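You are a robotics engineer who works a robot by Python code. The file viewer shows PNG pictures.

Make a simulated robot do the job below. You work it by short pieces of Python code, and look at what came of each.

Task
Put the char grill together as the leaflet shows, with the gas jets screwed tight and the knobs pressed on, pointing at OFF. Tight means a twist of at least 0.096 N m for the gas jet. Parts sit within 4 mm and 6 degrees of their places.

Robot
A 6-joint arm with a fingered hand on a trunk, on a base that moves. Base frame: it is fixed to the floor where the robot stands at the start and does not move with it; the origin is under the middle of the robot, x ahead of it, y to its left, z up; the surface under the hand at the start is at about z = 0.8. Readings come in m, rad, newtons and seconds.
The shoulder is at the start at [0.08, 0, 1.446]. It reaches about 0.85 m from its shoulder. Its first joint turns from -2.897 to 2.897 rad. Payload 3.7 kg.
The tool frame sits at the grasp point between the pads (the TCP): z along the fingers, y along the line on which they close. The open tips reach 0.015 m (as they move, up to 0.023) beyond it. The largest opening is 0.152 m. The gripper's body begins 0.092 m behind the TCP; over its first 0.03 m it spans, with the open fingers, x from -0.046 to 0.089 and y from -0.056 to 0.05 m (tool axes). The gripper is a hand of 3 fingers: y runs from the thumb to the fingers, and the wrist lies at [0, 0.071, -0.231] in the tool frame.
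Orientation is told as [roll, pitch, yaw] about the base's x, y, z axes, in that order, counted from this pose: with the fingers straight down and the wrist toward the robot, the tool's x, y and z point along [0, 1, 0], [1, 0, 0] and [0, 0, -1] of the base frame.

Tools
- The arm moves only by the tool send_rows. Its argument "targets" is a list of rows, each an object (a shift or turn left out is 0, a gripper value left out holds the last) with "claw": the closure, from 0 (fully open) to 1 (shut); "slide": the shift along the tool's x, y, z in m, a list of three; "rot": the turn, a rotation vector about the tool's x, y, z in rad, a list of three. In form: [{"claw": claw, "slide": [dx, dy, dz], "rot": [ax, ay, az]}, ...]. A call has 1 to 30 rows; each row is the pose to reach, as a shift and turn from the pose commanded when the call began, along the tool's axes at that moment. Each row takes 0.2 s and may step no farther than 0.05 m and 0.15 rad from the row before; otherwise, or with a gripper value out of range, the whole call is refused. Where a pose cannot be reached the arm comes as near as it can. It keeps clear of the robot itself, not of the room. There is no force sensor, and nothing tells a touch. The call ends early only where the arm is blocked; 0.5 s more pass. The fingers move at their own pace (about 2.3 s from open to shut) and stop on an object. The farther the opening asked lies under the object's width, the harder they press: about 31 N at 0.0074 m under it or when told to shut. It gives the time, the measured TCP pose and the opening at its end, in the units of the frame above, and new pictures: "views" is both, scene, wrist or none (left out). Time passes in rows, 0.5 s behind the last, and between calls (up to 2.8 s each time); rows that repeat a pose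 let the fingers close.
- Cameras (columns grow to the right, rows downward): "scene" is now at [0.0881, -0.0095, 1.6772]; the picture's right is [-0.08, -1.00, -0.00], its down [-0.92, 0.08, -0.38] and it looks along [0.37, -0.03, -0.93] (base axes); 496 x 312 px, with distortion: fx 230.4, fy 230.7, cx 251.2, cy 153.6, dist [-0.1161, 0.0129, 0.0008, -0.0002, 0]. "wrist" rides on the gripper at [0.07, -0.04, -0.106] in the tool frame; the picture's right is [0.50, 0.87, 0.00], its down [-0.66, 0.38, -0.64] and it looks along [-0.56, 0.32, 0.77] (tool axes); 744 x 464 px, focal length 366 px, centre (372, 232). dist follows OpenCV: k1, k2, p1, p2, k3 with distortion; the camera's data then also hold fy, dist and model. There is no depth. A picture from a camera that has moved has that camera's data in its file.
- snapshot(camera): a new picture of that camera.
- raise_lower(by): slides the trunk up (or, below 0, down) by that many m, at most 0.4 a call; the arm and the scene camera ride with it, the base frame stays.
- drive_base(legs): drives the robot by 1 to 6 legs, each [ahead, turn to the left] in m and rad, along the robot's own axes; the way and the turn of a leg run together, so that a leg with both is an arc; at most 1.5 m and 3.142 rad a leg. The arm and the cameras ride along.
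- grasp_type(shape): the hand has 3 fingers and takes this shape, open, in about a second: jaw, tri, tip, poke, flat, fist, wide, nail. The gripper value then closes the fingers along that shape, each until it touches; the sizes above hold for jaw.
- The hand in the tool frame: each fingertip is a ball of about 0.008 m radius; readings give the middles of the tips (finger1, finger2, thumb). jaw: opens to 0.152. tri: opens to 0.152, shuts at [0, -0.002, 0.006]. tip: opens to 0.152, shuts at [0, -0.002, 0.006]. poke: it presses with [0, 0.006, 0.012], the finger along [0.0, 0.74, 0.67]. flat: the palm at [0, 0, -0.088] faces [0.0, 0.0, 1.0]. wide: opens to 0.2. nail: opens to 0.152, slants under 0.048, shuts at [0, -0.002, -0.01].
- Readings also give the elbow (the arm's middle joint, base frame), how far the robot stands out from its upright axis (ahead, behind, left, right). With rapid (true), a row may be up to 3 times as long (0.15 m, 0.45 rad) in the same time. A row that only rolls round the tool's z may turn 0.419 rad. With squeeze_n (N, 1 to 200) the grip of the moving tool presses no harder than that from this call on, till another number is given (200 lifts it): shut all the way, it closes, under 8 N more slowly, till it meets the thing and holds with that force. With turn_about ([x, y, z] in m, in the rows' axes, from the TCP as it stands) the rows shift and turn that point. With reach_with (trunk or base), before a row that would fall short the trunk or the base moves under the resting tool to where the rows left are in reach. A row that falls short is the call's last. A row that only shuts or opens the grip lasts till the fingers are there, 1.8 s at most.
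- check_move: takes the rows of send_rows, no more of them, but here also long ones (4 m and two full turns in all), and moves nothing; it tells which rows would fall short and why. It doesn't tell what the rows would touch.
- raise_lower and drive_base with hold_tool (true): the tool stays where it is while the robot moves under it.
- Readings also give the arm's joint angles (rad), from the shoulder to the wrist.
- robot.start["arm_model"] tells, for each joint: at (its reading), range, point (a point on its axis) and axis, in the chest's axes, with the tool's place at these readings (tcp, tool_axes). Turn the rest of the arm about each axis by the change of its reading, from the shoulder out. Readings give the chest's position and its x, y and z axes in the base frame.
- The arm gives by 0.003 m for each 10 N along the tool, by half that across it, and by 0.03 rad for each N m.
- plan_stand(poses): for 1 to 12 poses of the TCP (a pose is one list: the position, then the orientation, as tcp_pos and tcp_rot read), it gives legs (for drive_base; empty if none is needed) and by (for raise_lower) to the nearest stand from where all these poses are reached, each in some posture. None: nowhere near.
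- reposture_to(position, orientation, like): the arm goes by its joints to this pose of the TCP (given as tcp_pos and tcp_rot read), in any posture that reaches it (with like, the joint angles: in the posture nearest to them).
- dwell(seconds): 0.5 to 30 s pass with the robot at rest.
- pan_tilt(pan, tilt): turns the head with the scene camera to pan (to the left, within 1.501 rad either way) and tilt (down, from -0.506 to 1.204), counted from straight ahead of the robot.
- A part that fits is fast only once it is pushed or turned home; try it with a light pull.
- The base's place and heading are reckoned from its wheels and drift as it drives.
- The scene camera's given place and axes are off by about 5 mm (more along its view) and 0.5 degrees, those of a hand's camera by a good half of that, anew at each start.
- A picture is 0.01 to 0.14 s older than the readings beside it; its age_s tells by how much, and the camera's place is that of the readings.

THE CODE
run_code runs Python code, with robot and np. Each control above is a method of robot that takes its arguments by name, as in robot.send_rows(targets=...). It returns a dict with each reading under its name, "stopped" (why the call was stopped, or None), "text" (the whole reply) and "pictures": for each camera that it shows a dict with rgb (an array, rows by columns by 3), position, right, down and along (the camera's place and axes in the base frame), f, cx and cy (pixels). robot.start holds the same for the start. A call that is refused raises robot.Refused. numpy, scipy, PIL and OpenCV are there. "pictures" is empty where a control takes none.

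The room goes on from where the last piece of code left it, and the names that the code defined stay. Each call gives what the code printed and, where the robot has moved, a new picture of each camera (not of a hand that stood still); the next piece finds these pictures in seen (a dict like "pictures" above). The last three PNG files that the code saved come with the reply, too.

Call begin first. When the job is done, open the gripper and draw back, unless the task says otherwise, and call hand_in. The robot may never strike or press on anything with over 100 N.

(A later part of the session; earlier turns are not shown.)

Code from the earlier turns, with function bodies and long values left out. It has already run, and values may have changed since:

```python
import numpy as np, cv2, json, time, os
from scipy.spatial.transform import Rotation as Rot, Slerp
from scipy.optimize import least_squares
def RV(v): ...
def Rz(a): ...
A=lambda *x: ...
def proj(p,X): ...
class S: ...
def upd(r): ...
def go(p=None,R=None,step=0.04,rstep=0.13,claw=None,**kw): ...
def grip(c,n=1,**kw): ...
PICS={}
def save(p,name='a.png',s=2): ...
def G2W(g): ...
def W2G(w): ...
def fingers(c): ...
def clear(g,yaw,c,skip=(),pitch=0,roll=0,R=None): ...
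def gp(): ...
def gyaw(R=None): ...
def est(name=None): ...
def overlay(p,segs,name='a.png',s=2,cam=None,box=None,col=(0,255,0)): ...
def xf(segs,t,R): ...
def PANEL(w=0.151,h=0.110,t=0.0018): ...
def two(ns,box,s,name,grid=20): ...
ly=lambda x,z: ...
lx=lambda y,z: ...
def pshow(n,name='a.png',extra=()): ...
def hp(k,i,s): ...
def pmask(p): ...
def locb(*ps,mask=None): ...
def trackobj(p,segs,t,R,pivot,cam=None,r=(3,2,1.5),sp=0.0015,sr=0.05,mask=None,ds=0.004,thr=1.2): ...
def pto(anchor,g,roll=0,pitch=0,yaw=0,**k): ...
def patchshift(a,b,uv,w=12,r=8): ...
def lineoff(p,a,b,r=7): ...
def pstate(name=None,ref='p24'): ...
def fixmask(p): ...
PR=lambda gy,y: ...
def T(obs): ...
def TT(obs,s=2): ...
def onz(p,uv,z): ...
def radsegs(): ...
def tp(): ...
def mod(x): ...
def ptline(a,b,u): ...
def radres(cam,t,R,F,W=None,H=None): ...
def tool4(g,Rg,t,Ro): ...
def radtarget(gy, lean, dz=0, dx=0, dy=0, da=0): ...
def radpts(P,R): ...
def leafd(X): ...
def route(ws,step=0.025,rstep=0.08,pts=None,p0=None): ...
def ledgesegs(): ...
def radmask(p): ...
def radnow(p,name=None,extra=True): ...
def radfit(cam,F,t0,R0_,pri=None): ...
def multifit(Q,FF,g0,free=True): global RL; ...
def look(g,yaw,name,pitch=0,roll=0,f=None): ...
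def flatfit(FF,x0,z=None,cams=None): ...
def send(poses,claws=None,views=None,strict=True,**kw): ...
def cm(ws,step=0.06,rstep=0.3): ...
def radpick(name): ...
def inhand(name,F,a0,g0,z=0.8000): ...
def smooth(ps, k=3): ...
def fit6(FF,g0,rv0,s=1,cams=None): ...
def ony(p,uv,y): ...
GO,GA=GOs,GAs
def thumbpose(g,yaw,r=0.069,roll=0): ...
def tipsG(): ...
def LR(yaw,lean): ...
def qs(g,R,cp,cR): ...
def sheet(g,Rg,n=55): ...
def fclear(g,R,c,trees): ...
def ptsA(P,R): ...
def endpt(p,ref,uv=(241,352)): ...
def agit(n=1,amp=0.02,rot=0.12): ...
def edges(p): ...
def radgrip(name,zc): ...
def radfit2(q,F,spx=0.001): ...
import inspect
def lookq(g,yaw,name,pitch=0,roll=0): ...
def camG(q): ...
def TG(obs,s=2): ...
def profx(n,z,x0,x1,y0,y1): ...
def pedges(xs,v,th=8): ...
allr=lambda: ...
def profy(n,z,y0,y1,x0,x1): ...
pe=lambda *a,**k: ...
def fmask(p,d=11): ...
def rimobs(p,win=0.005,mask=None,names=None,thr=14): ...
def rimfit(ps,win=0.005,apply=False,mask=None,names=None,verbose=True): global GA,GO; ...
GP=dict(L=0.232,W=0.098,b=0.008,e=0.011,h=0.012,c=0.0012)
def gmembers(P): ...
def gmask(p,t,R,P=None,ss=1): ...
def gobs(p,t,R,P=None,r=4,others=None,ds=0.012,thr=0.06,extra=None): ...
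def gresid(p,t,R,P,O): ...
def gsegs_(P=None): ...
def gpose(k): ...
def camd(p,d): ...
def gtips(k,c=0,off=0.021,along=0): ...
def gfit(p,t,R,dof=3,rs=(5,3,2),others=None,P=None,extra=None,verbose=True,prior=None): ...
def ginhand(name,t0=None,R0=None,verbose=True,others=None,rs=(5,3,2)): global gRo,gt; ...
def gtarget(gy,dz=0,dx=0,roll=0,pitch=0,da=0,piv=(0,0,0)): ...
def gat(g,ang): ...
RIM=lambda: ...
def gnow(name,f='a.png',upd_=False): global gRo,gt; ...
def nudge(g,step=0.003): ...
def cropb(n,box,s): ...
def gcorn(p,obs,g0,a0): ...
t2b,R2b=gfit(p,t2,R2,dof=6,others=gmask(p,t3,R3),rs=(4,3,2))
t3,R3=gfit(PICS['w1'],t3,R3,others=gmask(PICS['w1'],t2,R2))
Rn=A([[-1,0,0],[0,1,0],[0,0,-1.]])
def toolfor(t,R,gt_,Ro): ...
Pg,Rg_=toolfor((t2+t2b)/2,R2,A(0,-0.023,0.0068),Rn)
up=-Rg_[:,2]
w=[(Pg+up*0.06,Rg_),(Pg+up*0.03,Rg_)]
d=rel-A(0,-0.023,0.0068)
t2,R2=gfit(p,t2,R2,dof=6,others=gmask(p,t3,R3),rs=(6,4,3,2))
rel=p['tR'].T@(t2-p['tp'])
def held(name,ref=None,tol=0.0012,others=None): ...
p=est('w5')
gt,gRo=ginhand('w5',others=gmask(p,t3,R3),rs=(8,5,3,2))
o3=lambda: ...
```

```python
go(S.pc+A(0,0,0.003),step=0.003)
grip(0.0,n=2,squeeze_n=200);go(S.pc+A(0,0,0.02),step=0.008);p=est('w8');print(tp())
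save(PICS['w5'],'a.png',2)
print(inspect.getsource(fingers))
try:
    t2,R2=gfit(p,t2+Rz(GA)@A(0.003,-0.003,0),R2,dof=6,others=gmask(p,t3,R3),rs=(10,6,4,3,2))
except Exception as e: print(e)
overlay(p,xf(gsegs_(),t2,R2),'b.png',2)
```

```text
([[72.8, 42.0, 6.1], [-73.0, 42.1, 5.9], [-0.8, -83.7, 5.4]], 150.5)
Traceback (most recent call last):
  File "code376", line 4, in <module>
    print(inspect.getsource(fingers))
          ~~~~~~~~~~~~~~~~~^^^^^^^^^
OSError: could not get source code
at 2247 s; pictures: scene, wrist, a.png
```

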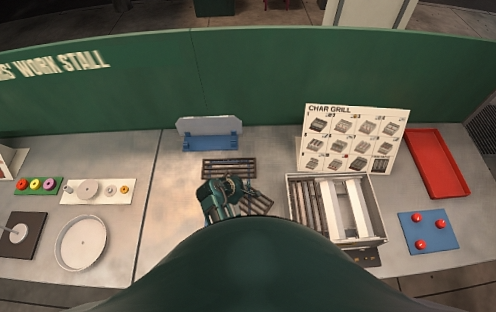

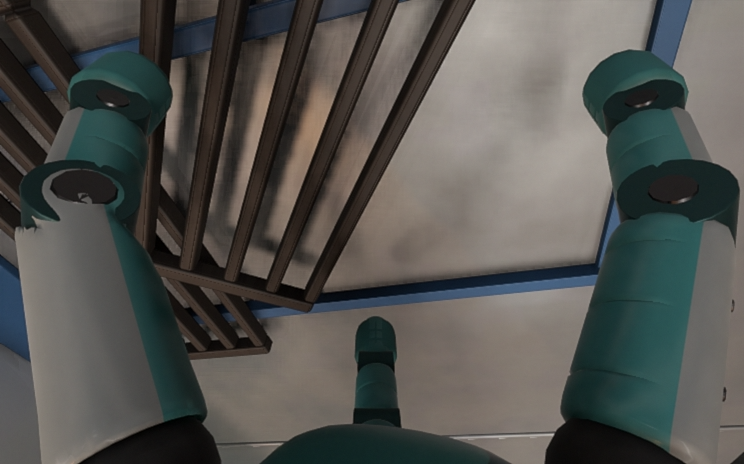

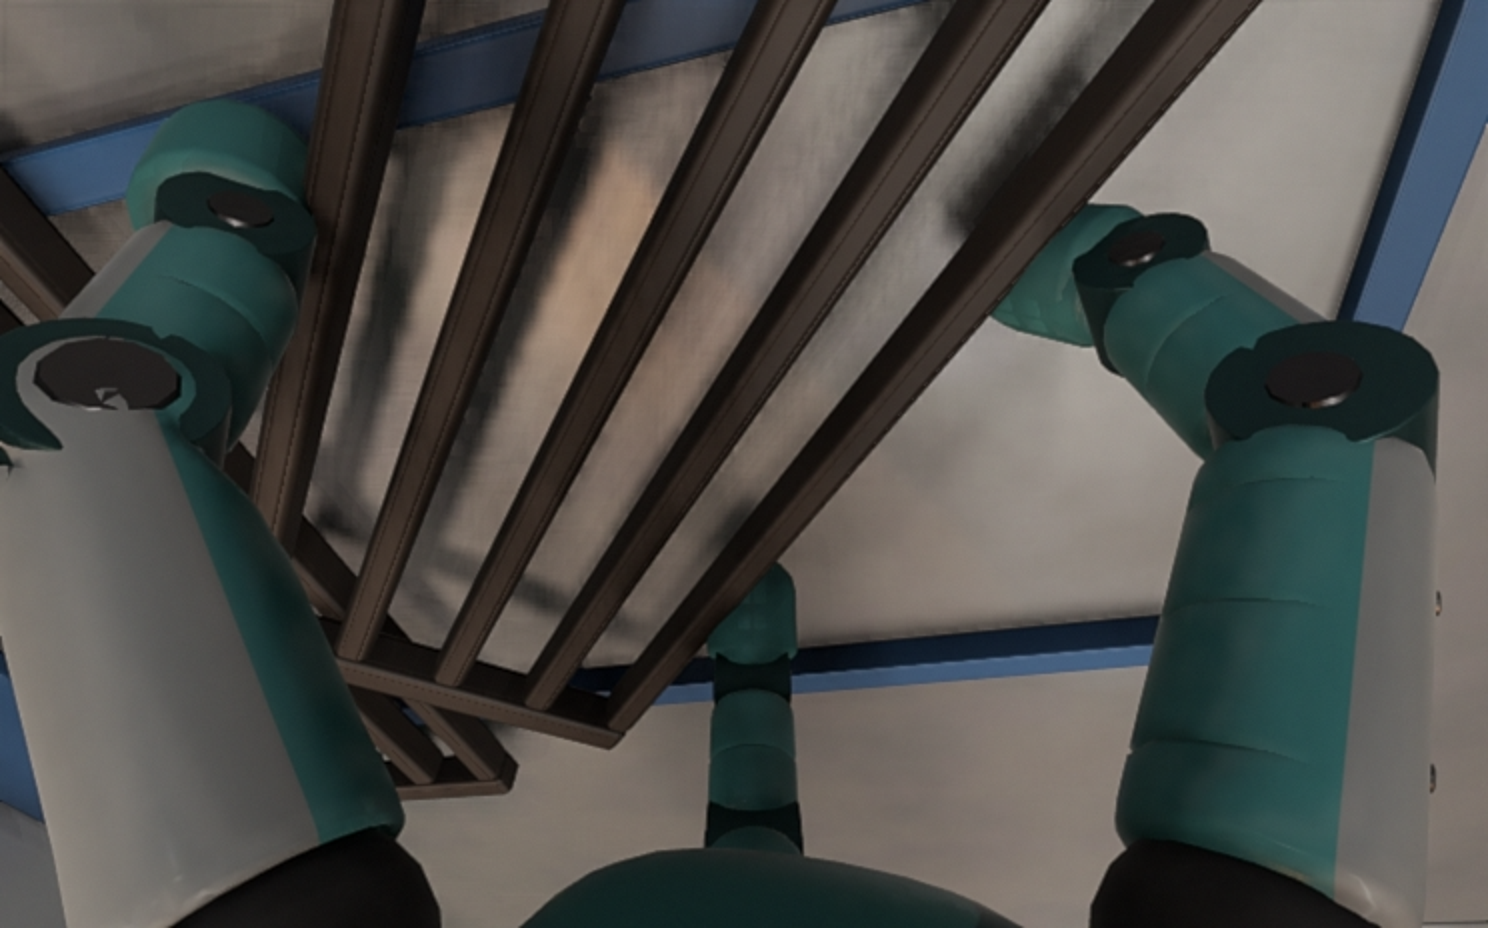

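```python
p=look((0.14,0.30,0.95),135,'w9');save(p,'a.png',2)
```

```text
ok True n 3 marg 0.49 env (0.041, 'left') leaf None
at 2248 s; pictures: scene, wrist, a.png
```

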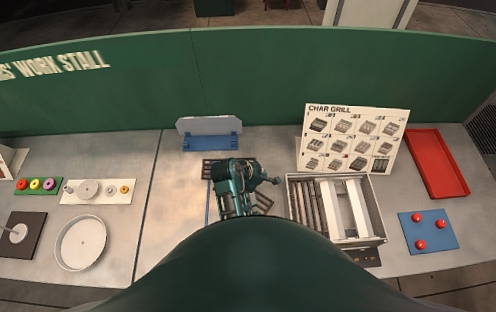

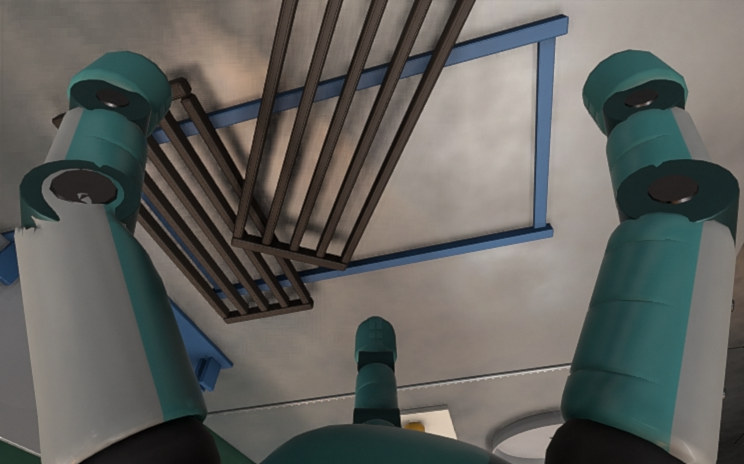

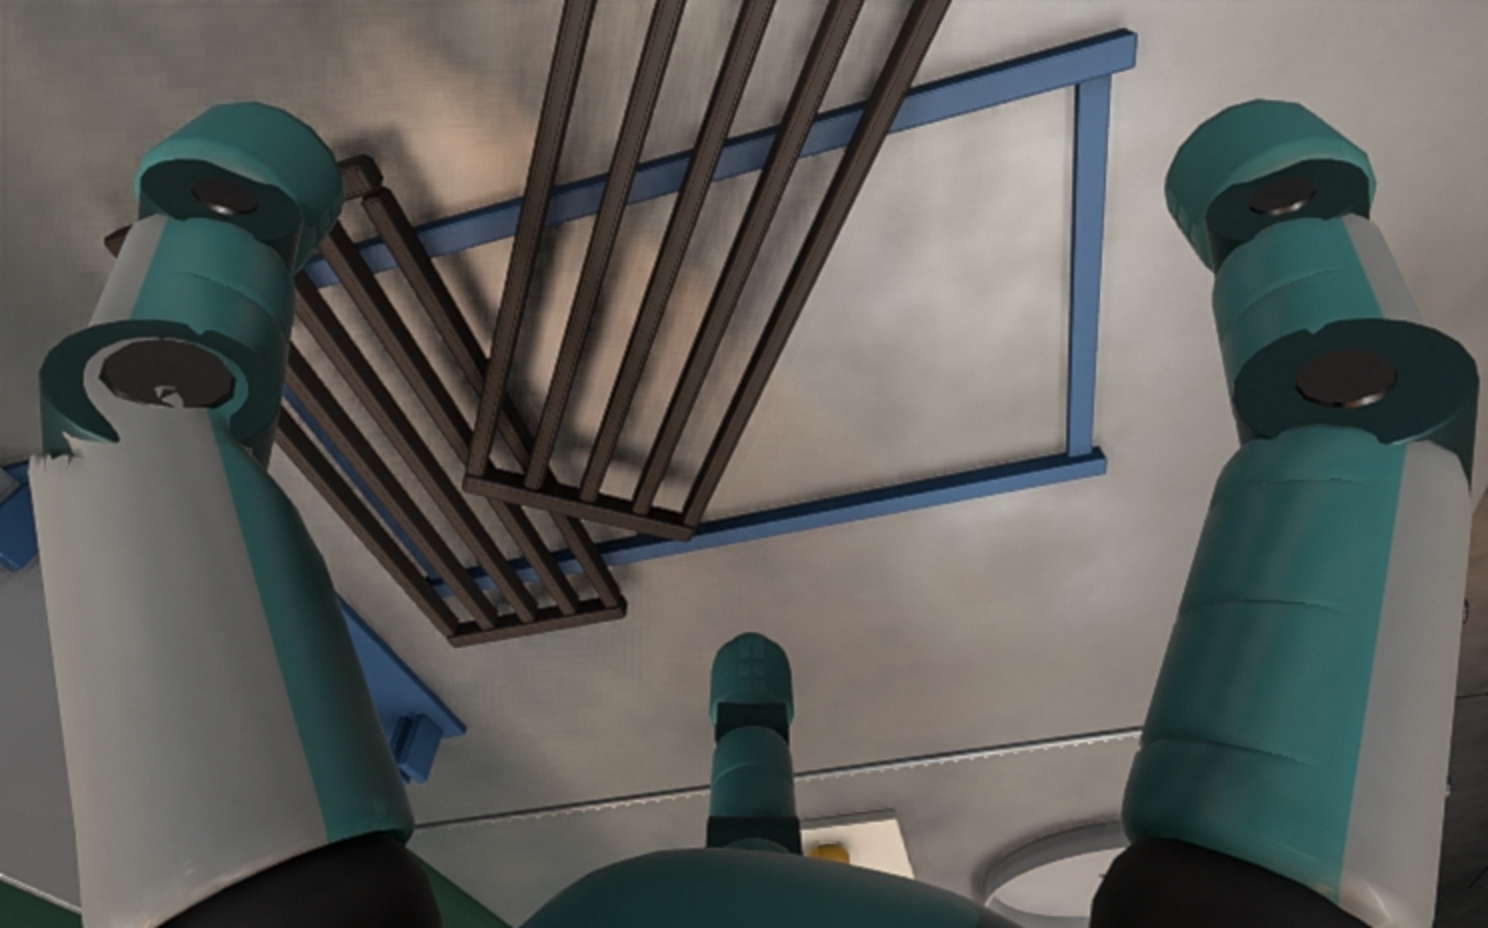

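```python
def gcorn2(p,obs,lines,g0,a0,r0=(-0.04,-0.04)):
    L,W,h=GP['L'],GP['W'],GP['h']
    def f(x):
        t,R=G2W(x[:3]),Rz(GA+x[5])@RV((x[3],x[4],0))
        o=[proj(p,t+R@A(sx*(L/2-0.001),sy*(W/2-0.001),h))-A(uv)/2 for sx,sy,uv in obs]
        for sy,uv in lines:
            a,b=proj(p,np.array([t+R@A(-0.05,sy*W/2,h),t+R@A(0.05,sy*W/2,h)]));o.append([ptline(a,b,A(uv)/2)])
        return np.r_[np.concatenate(o),(x[2]-g0[2])/0.002,(x[3:5]-r0)/0.02]
    x=least_squares(f,np.r_[g0,r0,np.radians(a0)],x_scale=0.001).x
    return G2W(x[:3]),Rz(GA+x[5])@RV((x[3],x[4],0))
t2,R2=gcorn2(p,[(1,1,(690,540)),(1,-1,(463,490))],[(1,(951,1)),(-1,(563,1))],(0.185,0.325,0.817),53)
t2,R2=gfit(p,t2,R2,dof=6,others=gmask(p,t3,R3),rs=(6,4,3,2))
print([(W2G(t2+R2@A(sx*GP['L']/2,sy*GP['W']/2,0))*1000).round(1).tolist() for sx in(-1,1) for sy in(-1,1)])
Pg,Rg_=toolfor(t2,R2,A(0,-0.017,0.009),Rn);print(W2G(Pg),gyaw(Rg_))
print([(W2G(Pg+Rg_@A(x,y,0.006))*1000).round(1).tolist() for x,y in((0.073,0.042),(0.06,0.035),(-0.073,0.042),(0,-0.084),(0,-0.075))])
overlay(p,xf(gsegs_(),t2,R2),'a.png',2)
```

```text
grate [179.2 323.9 815.2] rot [-3.14 -2.55 53.01] n 147 ends 11 mad 0.1
[[147.8, 199.1, 812.7], [68.1, 259.4, 807.2], [290.4, 388.4, 823.2], [210.7, 448.7, 817.8]]
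[0.1651 0.3341 0.8233] 142.8655695677615
[[88.2, 301.2, 811.7], [101.6, 307.4, 812.7], [175.9, 417.7, 818.2], [232.4, 283.5, 821.9], [225.2, 288.9, 821.4]]
at 2248 s; pictures: a.png
```

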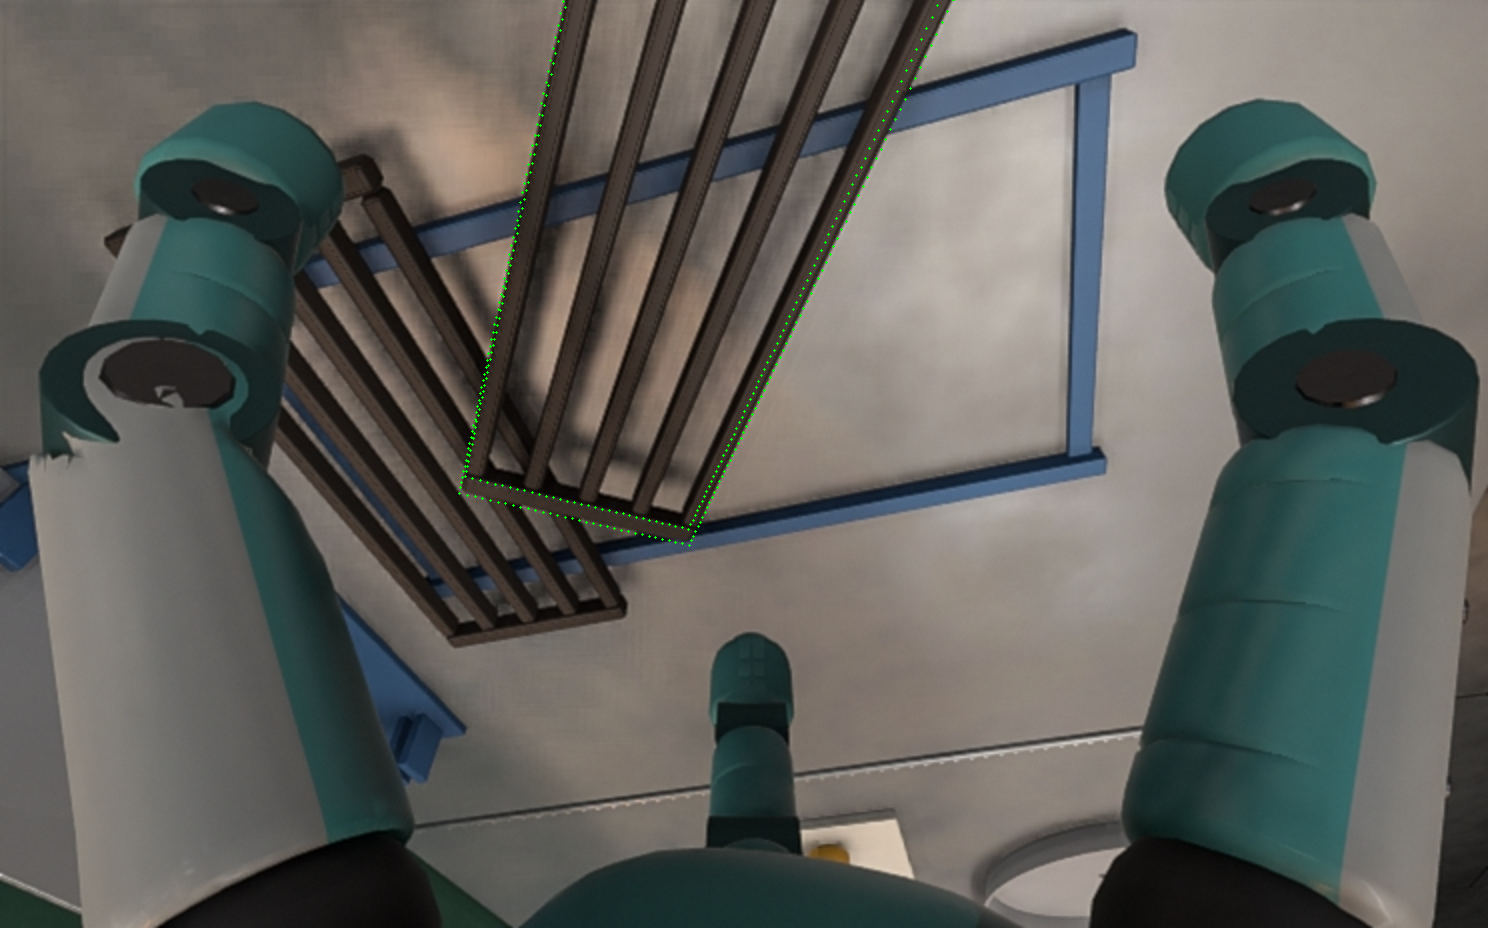

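```python
want=A(0.016,-0.0175,0.009)
Pg,Rg_=toolfor(t2,R2,want,Rn)
print([(W2G(Pg+Rg_@A(x,y,0.006))*1000).round(1).tolist() for x,y in((0.073,0.042),(0.06,0.035),(-0.073,0.042),(0,-0.084),(0,-0.075))])
up=-Rg_[:,2]
w=[(Pg+up*0.06,Rg_),(Pg+up*0.028,Rg_)];print(cm(w+[(Pg,Rg_)]))
send(route(w,step=0.02))
def relnow(name,others=True,rs=(6,4,3,2)):
    global t2,R2
    p=est(name);t2,R2=gfit(p,t2,R2,dof=6,others=gmask(p,t3,R3) if others else None,rs=rs)
    rel=p['tR'].T@(t2-p['tp']);print('rel',(rel*1000).round(1),np.degrees(Rot.from_matrix(p['tR'].T@R2@Rn.T).as_rotvec()).round(1),tipsG());return p,rel
p,rel=relnow('x1');d=rel-want
go(S.pc+p['tR']@A(d[0],d[1]+0.0015,0.012),step=0.005)
p,rel=relnow('x2');d=rel-want
go(S.pc+p['tR']@A(d[0],d[1]+0.001,d[2]),step=0.004)
p,rel=relnow('x3');print(tp(),gp(),W2G(S.pc))
overlay(p,xf(gsegs_(),t2,R2),'a.png',2)
```

```text
[[97.4, 314.3, 812.4], [110.8, 320.4, 813.4], [185.2, 430.8, 818.9], [241.6, 296.6, 822.5], [234.4, 302.0, 822.1]]
every row is in reach
fingertips at the last pose, as now bent (base frame): [[0.37, 0.211, 0.811], [0.427, 0.345, 0.817], [0.515, 0.229, 0.821]]
ok True n 7 marg 0.55 env (0.003, 'left') leaf None
grate [179.3 322.8 817. ] rot [-3.19 -2.39 52.96] n 106 ends 7 mad 0.1
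rel [ 19.  -16.5  33.4] [ 0.3 -0.2 -0.1] [[98.3, 315.7, 839.7], [186.1, 431.9, 845.4], [242.6, 298.4, 849.4]]
grate [179.2 323.1 816.3] rot [-3.34 -2.34 53.05] n 112 ends 8 mad 0.09
rel [ 15.  -17.8  22.4] [ 0.3 -0.2 -0. ] [[96.2, 313.6, 827.2], [183.8, 430.0, 832.9], [240.5, 296.6, 837.5]]
grate [178.7 323.1 816.4] rot [-3.33 -2.37 52.99] n 105 ends 7 mad 0.1
rel [ 15.5 -18.6   9.5] [ 0.3 -0.2 -0.1] [[96.0, 313.7, 814.3], [183.8, 429.9, 820.0], [240.2, 296.4, 824.6]]
([[72.8, 42.0, 6.1], [-73.0, 42.1, 5.9], [-0.8, -83.7, 5.4]], 150.5) [172.8 346.3 825.4] [0.1702 0.3474 0.8263]
at 2252 s; pictures: scene, wrist, a.png
```

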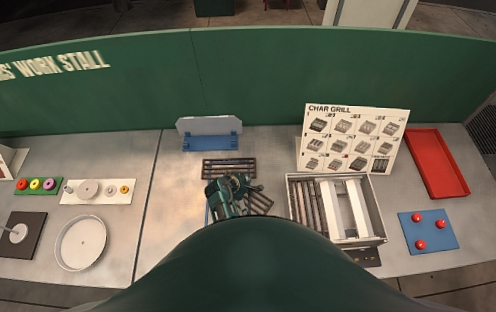

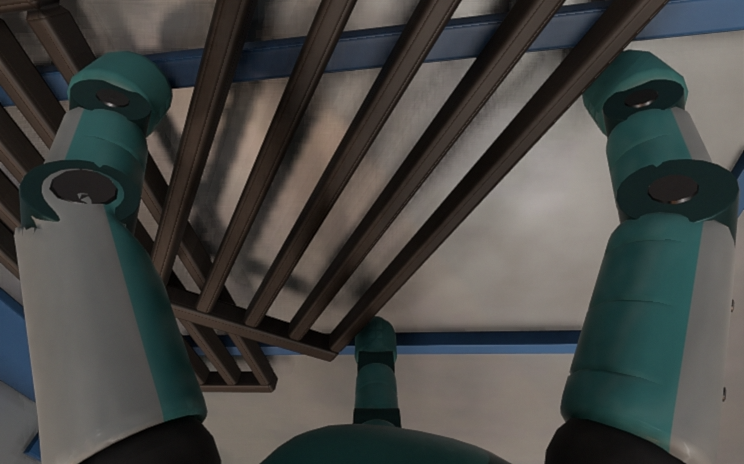

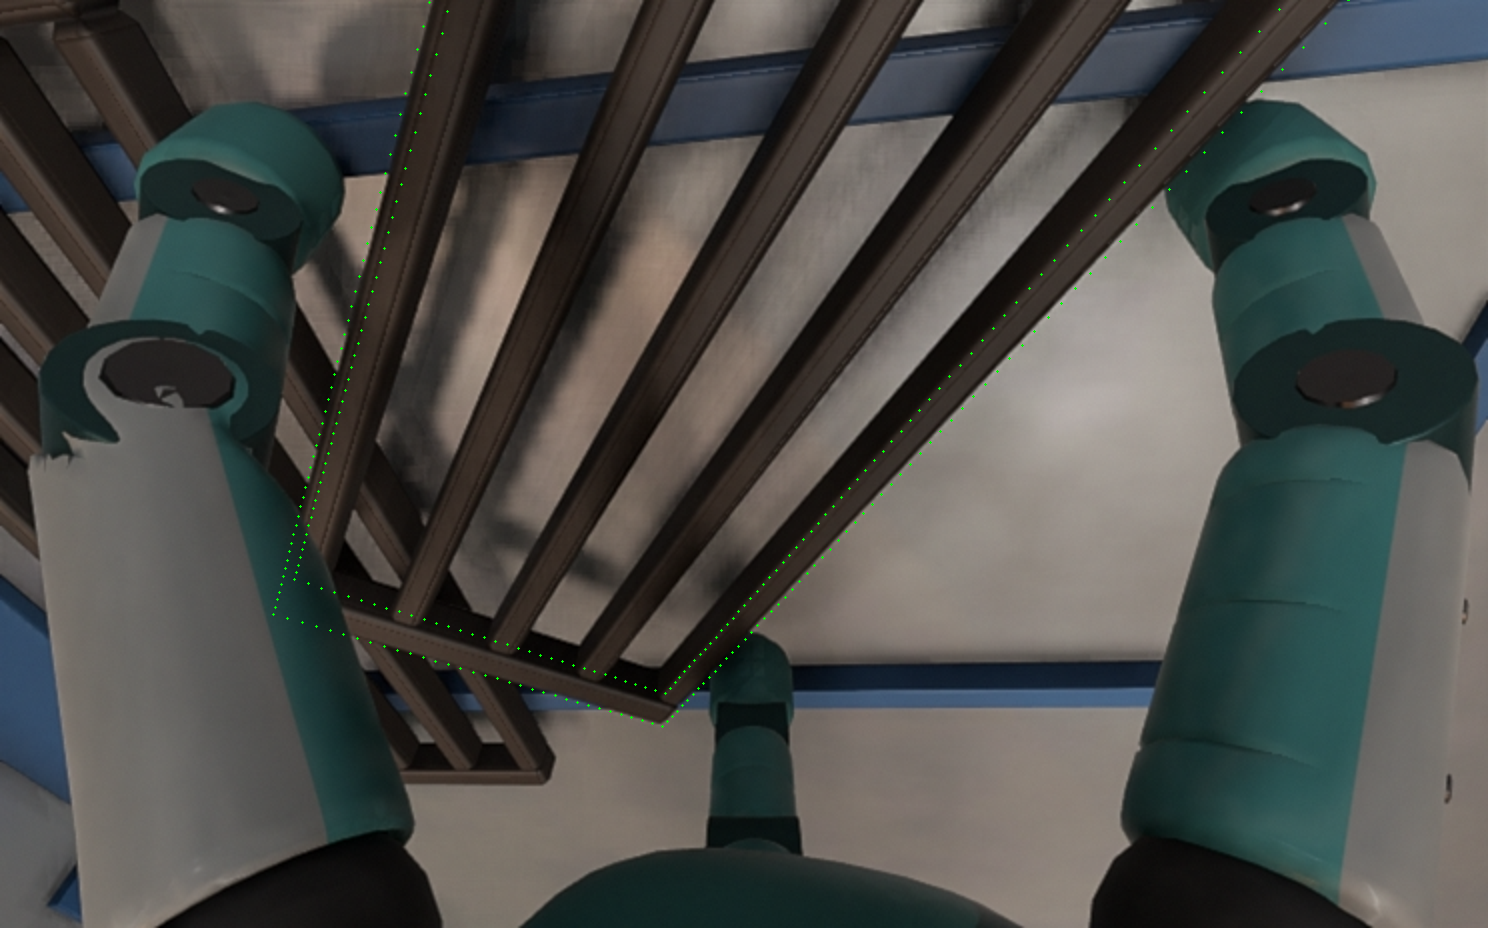

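```python
go(S.pc+p['tR']@A(0,-0.0025,0.0005),step=0.003)
p,rel=relnow('x4')
grip(1.0,n=1,squeeze_n=11);print(tp());upd(robot.dwell(seconds=1.5));print(tp())
p,rel=relnow('x5',rs=(9,6,4,2));gt,gRo=rel,p['tR'].T@R2
overlay(p,xf(gsegs_(),t2,R2),'a.png',2)
```

```text
grate [179.2 322.8 816. ] rot [-3.24 -2.44 52.91] n 110 ends 7 mad 0.09
rel [ 15.3 -15.7   9.3] [ 0.3 -0.2 -0. ] [[97.6, 312.4, 813.5], [185.6, 428.6, 819.4], [241.9, 295.0, 823.5]]
([[64.1, 37.2, 8.9], [-63.8, 36.8, 9.3], [-0.2, -75.6, 6.7]], 141.5)
([[64.1, 37.2, 8.9], [-63.8, 36.8, 9.3], [-0.2, -75.6, 6.7]], 140.1)
grate [179.8 321.8 816.3] rot [-3.06 -2.51 52.72] n 106 ends 8 mad 0.11
rel [ 14.9 -18.6   9.9] [ 0.2 -0.3  0.1] [[105.7, 316.2, 812.5], [183.2, 417.8, 817.1], [234.0, 299.2, 822.8]]
at 2256 s; pictures: scene, wrist, a.png
```

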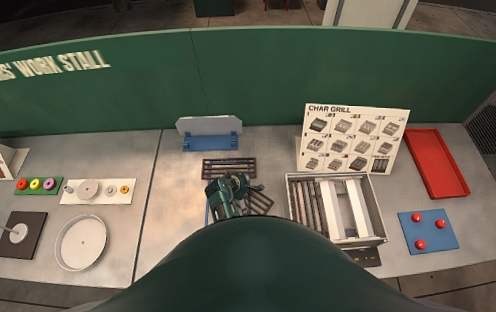

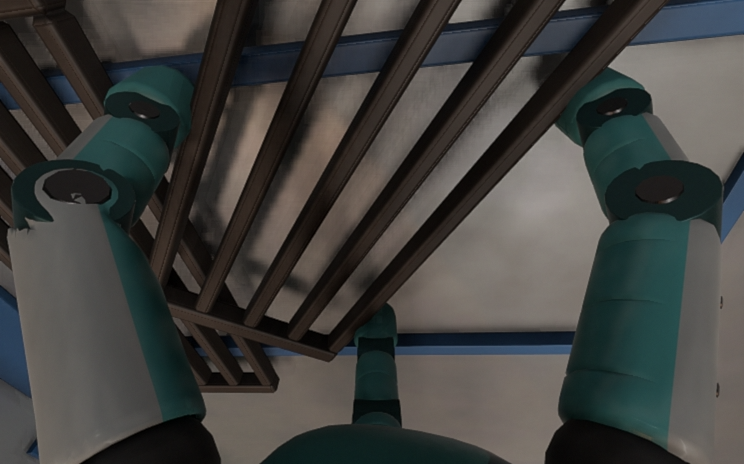

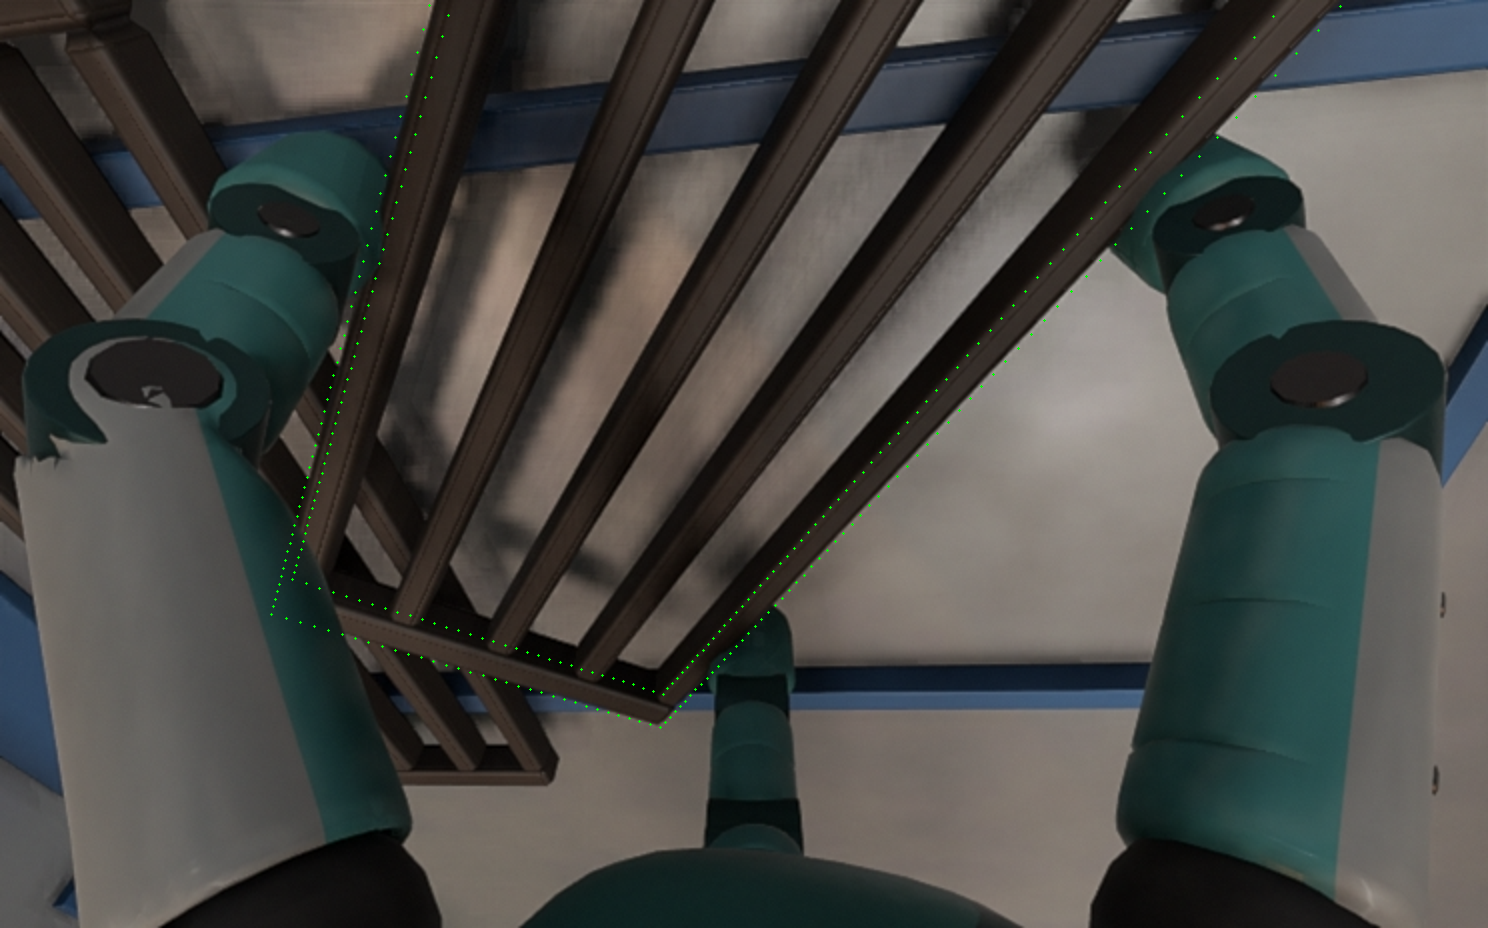

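```python
go(S.pc+A(0,0,0.010),step=0.003)
est('cur')
if held('x6',gt,tol=0.002,others=o3()):
    p0=S.pc.copy()
    send([(p0+A(0,0,z),S.Rc) for z in(0.012,0.0,0.012,0.0)])
    est('cur')
    if held('x7',gt,tol=0.002,others=o3()):
        send([(p0+A(0,0,z),S.Rc) for z in(0.025,0.0,0.025,0.0,0.025,0.0)])
        est('cur');held('x8',gt,tol=0.002,others=o3())
```

```text
x6 NOT OK n 105 [ 14.9 -19.2  12.1] edge z [11.6 14.7 10.7] ([[62.7, 36.4, 9.2], [-63.2, 36.9, 9.3], [-0.2, -75.6, 6.7]], 138.4)
at 2257 s; pictures: scene, wrist
```

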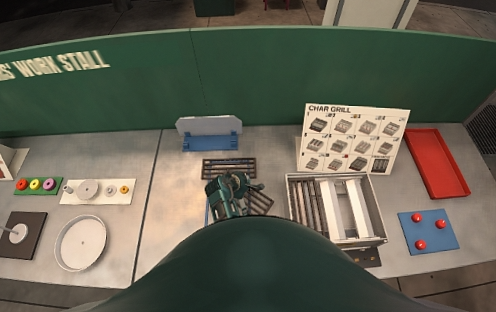

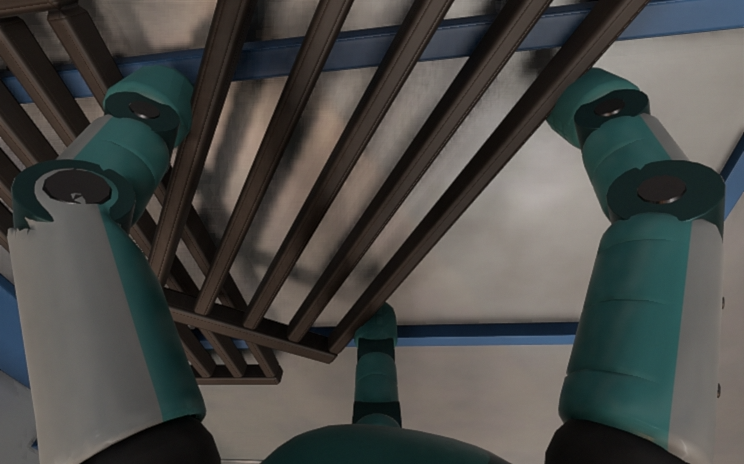

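```python
go(S.pc+A(0,0,-0.011),step=0.003)
est('cur');held('x7',gt,tol=0.002,others=o3())
grip(1.0,n=1,squeeze_n=20);upd(robot.dwell(seconds=2));print(tp())
est('cur');held('x8',gt,tol=0.002,others=o3());gt,gRo=ginhand('x8',others=o3(),rs=(8,5,3,2))
go(S.pc+A(0,0,0.011),step=0.003)
est('cur')
if held('x9',gt,tol=0.0012,others=o3()):
    p0=S.pc.copy()
    send([(p0+A(0,0,z),S.Rc) for z in(0.012,0.0,0.012,0.0)])
    est('cur');held('x10',gt,tol=0.002,others=o3())
```

```text
x7 NOT OK n 60 [ 16.3 -19.2  12.1] edge z [11.1 14.3 11.7] ([[61.2, 34.5, 9.4], [-60.0, 35.4, 9.8], [0.2, -77.5, 6.6]], 138.0)
([[58.8, 33.5, 9.0], [-57.7, 34.4, 9.4], [0.1, -76.9, 6.7]], 134.1)
x8 NOT OK n 28 [ 12.1 -19.4   9.1] edge z [ 8.4  8.7 10.8] ([[58.8, 33.5, 9.0], [-57.7, 34.4, 9.4], [0.1, -76.9, 6.7]], 134.1)
grate [183.4 321.5 816.3] rot [-3.31 -2.54 52.49] n 99 ends 6 mad 0.09
  in hand [ 14.9 -21.    9.9] [ 0.48 -0.29  0.25]
x9 NOT OK n 103 [ 14.6 -21.3  11.1] edge z [10.4 12.6 11. ] ([[57.9, 33.9, 8.8], [-57.7, 34.4, 9.4], [0.1, -76.9, 6.7]], 133.9)
at 2262 s; pictures: scene, wrist
```

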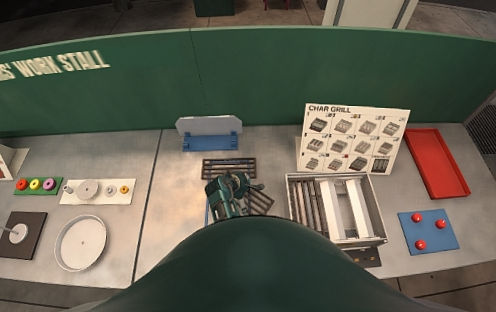

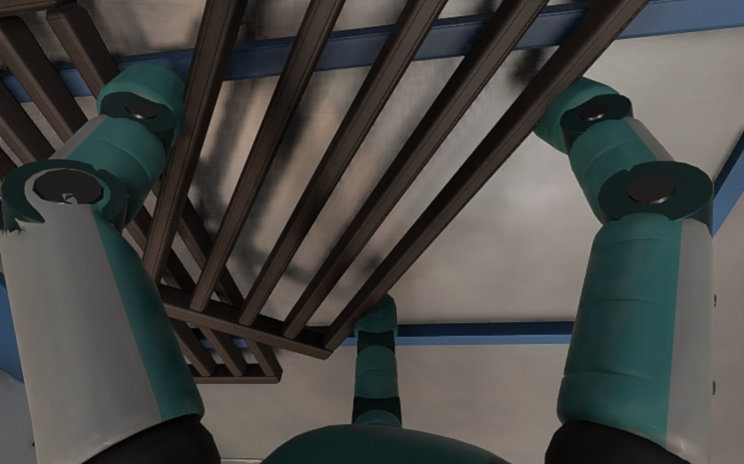

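```python
gt,gRo=ginhand('x9',others=o3())
w=[gat((0.165,0.335,0.829),58),gat((0.15,0.36,0.825),74),gat((0.14,0.383,0.821),90)]
print(cm(w+[gat((0.14,0.383,0.811),90)]))
send(route(w,step=0.008,rstep=0.05))
est('cur');held('x10',gt,tol=0.003,others=o3());gt,gRo=ginhand('x10',others=o3(),rs=(8,5,3,2));print(tipsG())
```

```text
grate [183.9 321.1 821.3] rot [-3.43 -3.26 52.86] n 103 ends 9 mad 0.11
  in hand [ 14.6 -21.3  11.1] [ 0.8  -0.93  0.09]
every row is in reach
fingertips at the last pose, as now bent (base frame): [[0.352, 0.232, 0.813], [0.323, 0.345, 0.81], [0.445, 0.316, 0.813]]
ok True n 15 marg 0.36 env (-0.012, 'left') leaf None
x10 NOT OK n 8 [ 28.7 -21.5  13.4] edge z [13.6 13.  13.3] ([[13.7, 7.9, 7.2], [-11.4, 6.0, 6.1], [-0.1, -33.6, 6.7]], 28.6)
grate [144.9 346.9 823.1] rot [ 2.23  0.27 89.33] n 11 ends 2 mad 0.16
  in hand [ 47.8 -21.5  13.5] [-2.42 -1.16  0.16]
[[115.4, 380.9, 828.2], [117.5, 406.0, 828.7], [157.0, 394.3, 828.5]]
at 2266 s; pictures: scene, wrist
```

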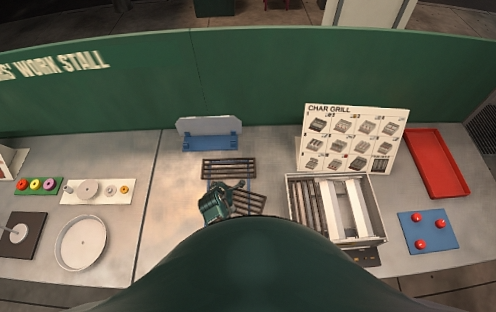

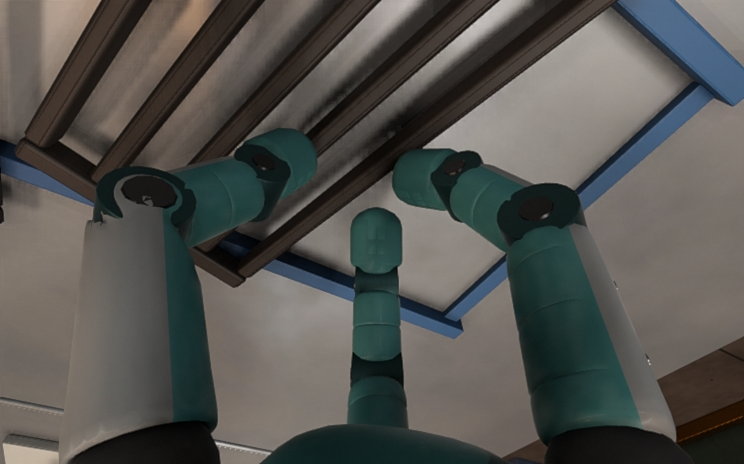

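```python
go(S.pc+A(0,0,0.02),step=0.01)
grip(0.0,n=2,squeeze_n=200)
p=look((0.15,0.30,0.95),150,'y1');save(p,'a.png',2)
print([ (k,v) for k,v in robot.start.items() if k not in('pictures','arm_model','text')][:30])
```

```text
ok True n 5 marg 0.36 env (0.028, 'left') leaf None
[('stopped', None), ('time', 0.0), ('tcp_pos', [0.5377, 0.0171, 0.9232]), ('tcp_rot', [-0.001, 0.003, -0.006]), ('width', 0.1519), ('shape', 'jaw'), ('fingertips', [[0.0727, 0.0422, 0.0059], [-0.0731, 0.0416, 0.0064], [0.0002, -0.0843, 0.0056]]), ('joint angles', [-0.04, 0.876, 0.0, 0.436, 0.026, -2.011, 0.047]), ('elbow', [0.3654, 0.012, 1.2524]), ('trunk travel left (down, up)', [-0.806, 0.034]), ('robot x, y, heading', [0.0009, -0.0025, -0.008]), ('stands out', [0.66, 0.268, 0.304, 0.304]), ('chest position', [0.0009, -0.0038, 1.4443]), ('chest axes', [[1.0, -0.0025, -0.0001], [0.0025, 1.0, 0.0029], [0.0001, -0.0029, 1.0]]), ('head pan, tilt', [-0.08, 1.185])]
at 2270 s; pictures: scene, wrist, a.png
```

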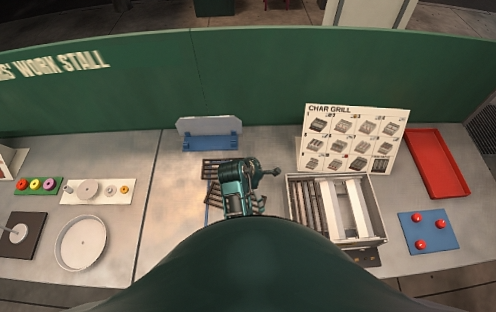

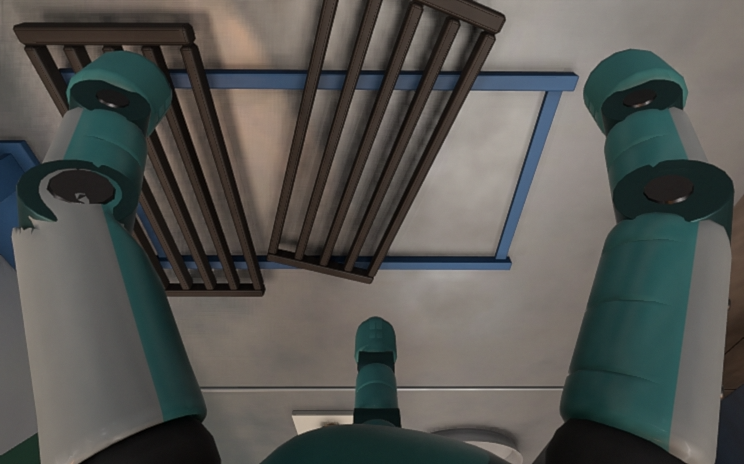

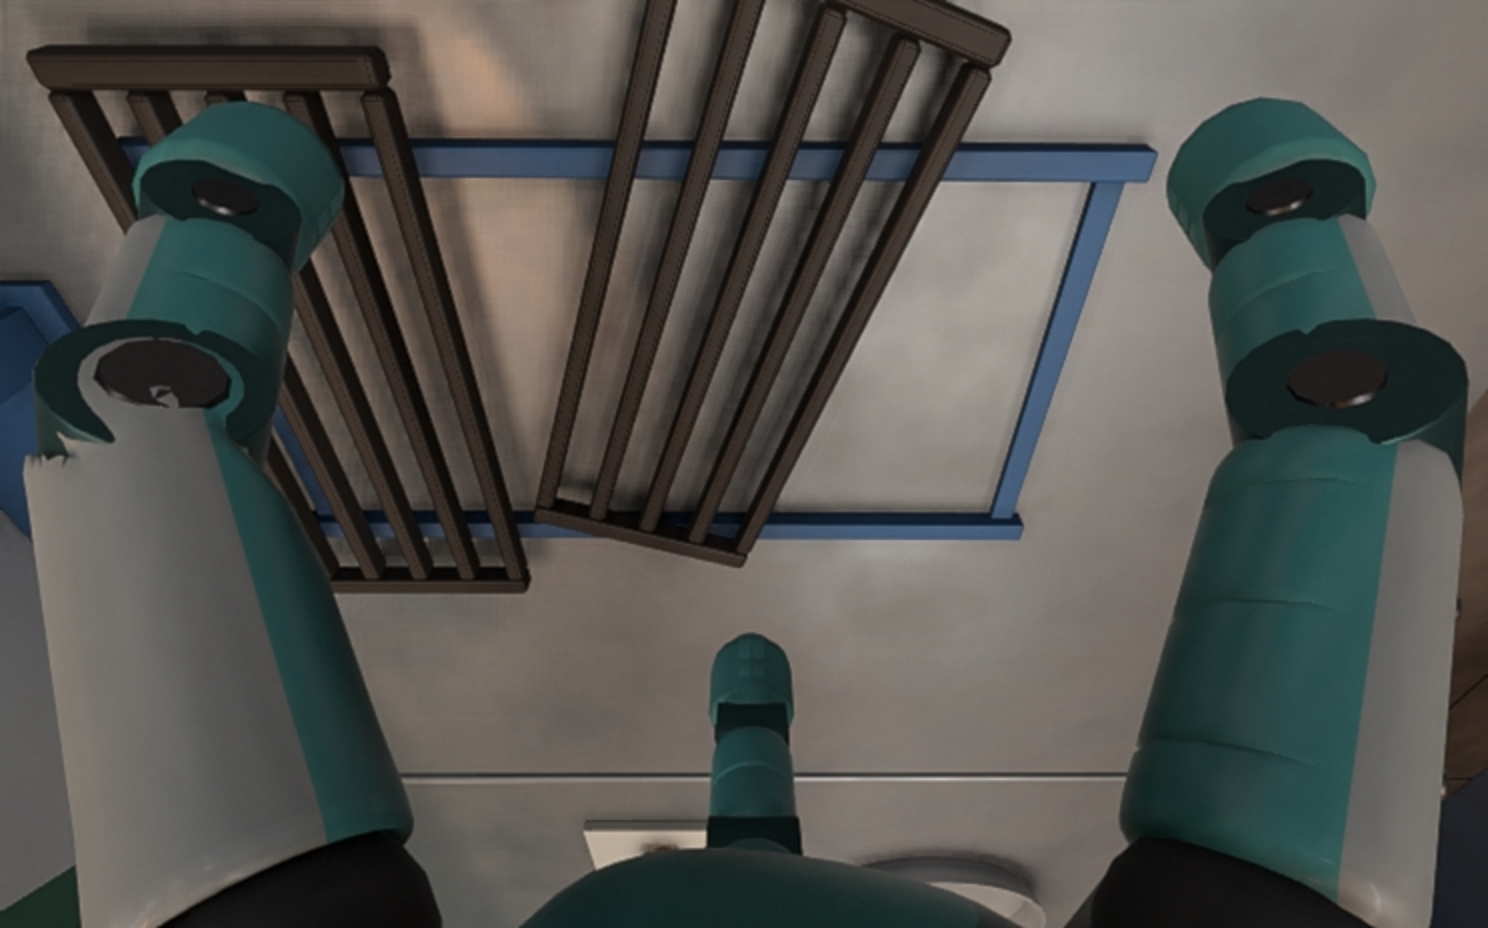

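```python
def onx(uv,x):
    p=PICS['u2'];u,v=(A(uv)+.5)/2-.5
    d=p['tR'].T@(p['right']*(u-p['cx'])/p['f']+p['down']*(v-p['cy'])/p['f']+p['along']);o=p['tR'].T@(p['position']-p['tp'])
    return (o+d*(x-o[0])/d[0])*1000
data={'c0':((232,196),(185,372),(-85,5.8)),'c.1':((264,212),(140,372),(-77,6)),'c.2':((312,233),(128,372),(-69,6.3)),'c.44':((433,288),(195,372),(-51.2,6)),'g1':((262,218),(105,378),(-80.5,4.9)),'#1':((255,215),(97,378),(-82.5,4.1)),'#2':((240,208),(107,375),(-86.2,3.9)),'#3a':((288,218),(155,372),(-75.6,6.7)),'#3b':((280,222),(138,376),(-76.9,6.7))}
for xd in(0.007,0.009,0.011):
  print('x',xd)
  for k,(a,b,t) in data.items():
    J=onx(a,xd)[1:];K=onx(b,0.0125)[1:];v=A(t)-J;m=J-K
    print('  ',k,J.round(1),'len',np.linalg.norm(v).round(1),'lean out',np.degrees(np.arctan2(-v[0],v[1])).round(1),'| knuckle',K.round(1),np.linalg.norm(m).round(1),np.degrees(np.arctan2(-m[0],m[1])).round(1))
I=cropb('y1',(330,300,420,440),9);I.save('a.png')
```

```text
x 0.007
   c0 [-81.6 -14.8] len 20.9 lean out 9.3 | knuckle [-67.6 -52.5] 40.1 20.4
   c.1 [-77.7 -15.1] len 21.1 lean out -1.8 | knuckle [-70.2 -54.4] 40.0 10.8
   c.2 [-71.9 -14.9] len 21.4 lean out -7.7 | knuckle [-70.8 -54.9] 40.0 1.5
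   c.44 [-55.9 -14.8] len 21.4 lean out -12.8 | knuckle [-67.1 -52. ] 38.8 -16.6
   g1 [-77.2 -16.6] len 21.7 lean out 8.6 | knuckle [-71.7 -56.5] 40.3 8.0
   #1 [-78.  -16.6] len 21.2 lean out 12.1 | knuckle [-72.1 -56.8] 40.6 8.5
   #2 [-79.8 -16.6] len 21.4 lean out 17.3 | knuckle [-71.7 -56.1] 40.3 11.6
   #3a [-75.2 -14.1] len 20.8 lean out 1.0 | knuckle [-69.4 -53.8] 40.1 8.4
   #3b [-75.5 -15.7] len 22.4 lean out 3.6 | knuckle [-70.  -54.9] 39.6 7.9
x 0.009
   c0 [-80.3 -17.8] len 24.1 lean out 11.2 | knuckle [-67.6 -52.5] 36.9 20.1
   c.1 [-76.5 -18.1] len 24.1 lean out 1.1 | knuckle [-70.2 -54.4] 36.8 9.9
   c.2 [-70.9 -17.9] len 24.3 lean out -4.5 | knuckle [-70.8 -54.9] 37.0 0.1
   c.44 [-55.5 -17.8] len 24.2 lean out -10.2 | knuckle [-67.1 -52. ] 36.1 -18.7
   g1 [-76.1 -19.5] len 24.8 lean out 10.2 | knuckle [-71.7 -56.5] 37.2 6.9
   #1 [-76.9 -19.6] len 24.3 lean out 13.3 | knuckle [-72.1 -56.8] 37.5 7.4
   #2 [-78.6 -19.5] len 24.6 lean out 18.0 | knuckle [-71.7 -56.1] 37.2 10.7
   #3a [-74.2 -17.1] len 23.8 lean out 3.4 | knuckle [-69.4 -53.8] 37.0 7.5
   #3b [-74.4 -18.7] len 25.5 lean out 5.6 | knuckle [-70.  -54.9] 36.5 6.9
x 0.011
   c0 [-79.1 -20.8] len 27.3 lean out 12.6 | knuckle [-67.6 -52.5] 33.6 19.9
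   c.1 [-75.4 -21.1] len 27.1 lean out 3.4 | knuckle [-70.2 -54.4] 33.7 8.9
   c.2 [-70.  -20.9] len 27.2 lean out -2.0 | knuckle [-70.8 -54.9] 34.0 -1.5
   c.44 [-55.  -20.8] len 27.1 lean out -8.2 | knuckle [-67.1 -52. ] 33.4 -21.1
   g1 [-75.  -22.5] len 27.9 lean out 11.4 | knuckle [-71.7 -56.5] 34.2 5.6
   #1 [-75.7 -22.5] len 27.4 lean out 14.3 | knuckle [-72.1 -56.8] 34.5 6.1
   #2 [-77.4 -22.5] len 27.8 lean out 18.5 | knuckle [-71.7 -56.1] 34.1 9.6
   #3a [-73.1 -20.1] len 26.9 lean out 5.3 | knuckle [-69.4 -53.8] 33.9 6.4
   #3b [-73.3 -21.6] len 28.6 lean out 7.2 | knuckle [-70.  -54.9] 33.5 5.6
at 2270 s; pictures: a.png
```

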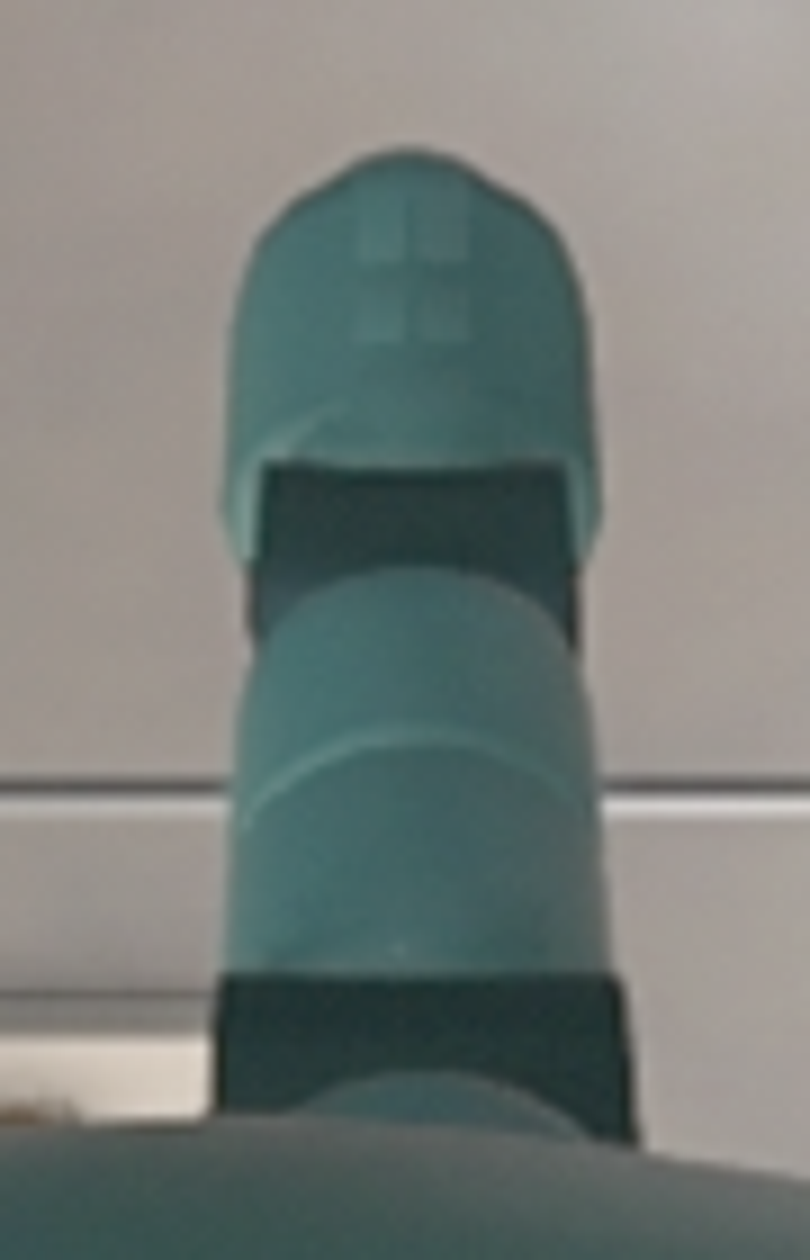

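```python
p=PICS['y1']
t2,R2=gcorn2(p,[(1,1,(744,567)),(1,-1,(534,519)),(-1,1,(1010,32))],[(-1,(645,1))],(0.168,0.355,0.8105),72,r0=(0,0))
t2,R2=gfit(p,t2,R2,dof=6,others=gmask(p,t3,R3),rs=(6,4,3,2))
t3,R3=gfit(p,t3,R3,others=gmask(p,t2,R2))
g2=W2G(t2);ax=Rz(-GA)@R2[:,0];ax[2]=0
e0=g2-ax*(GP['L']/2+0.016);e1=g2-ax*(GP['L']/2+0.007)+A(0.001,0.013,0)
print(e0,e1)
grip(0.2,n=2)
w=[thumbpose((e0[0],e0[1],0.88),105,roll=13),thumbpose((e0[0],e0[1],0.8165),105,roll=13),thumbpose((e1[0],e1[1],0.8165),105,roll=13)]
print(cm(w),[clear(W2G(P),105,0.2,R=R) for P,R in w])
```

```text
grate [163.2 353.5 809.9] rot [-0.    0.09 70.9 ] n 172 ends 21 mad 0.09
grate [309.7 380.6 810.2] rot [ 0.    0.   89.73] n 90 ends 30 mad 0.1
[0.1191 0.2263 0.8099] [0.1231 0.2479 0.8099]
every row is in reach
fingertips at the last pose, as now bent (base frame): [[0.31, 0.212, 0.834], [0.413, 0.269, 0.841], [0.412, 0.153, 0.815]] [(np.float64(44.7), 'wallL'), (np.float64(34.4), 'wallL'), (np.float64(55.9), 'wallL')]
at 2272 s; pictures: scene, wrist
```

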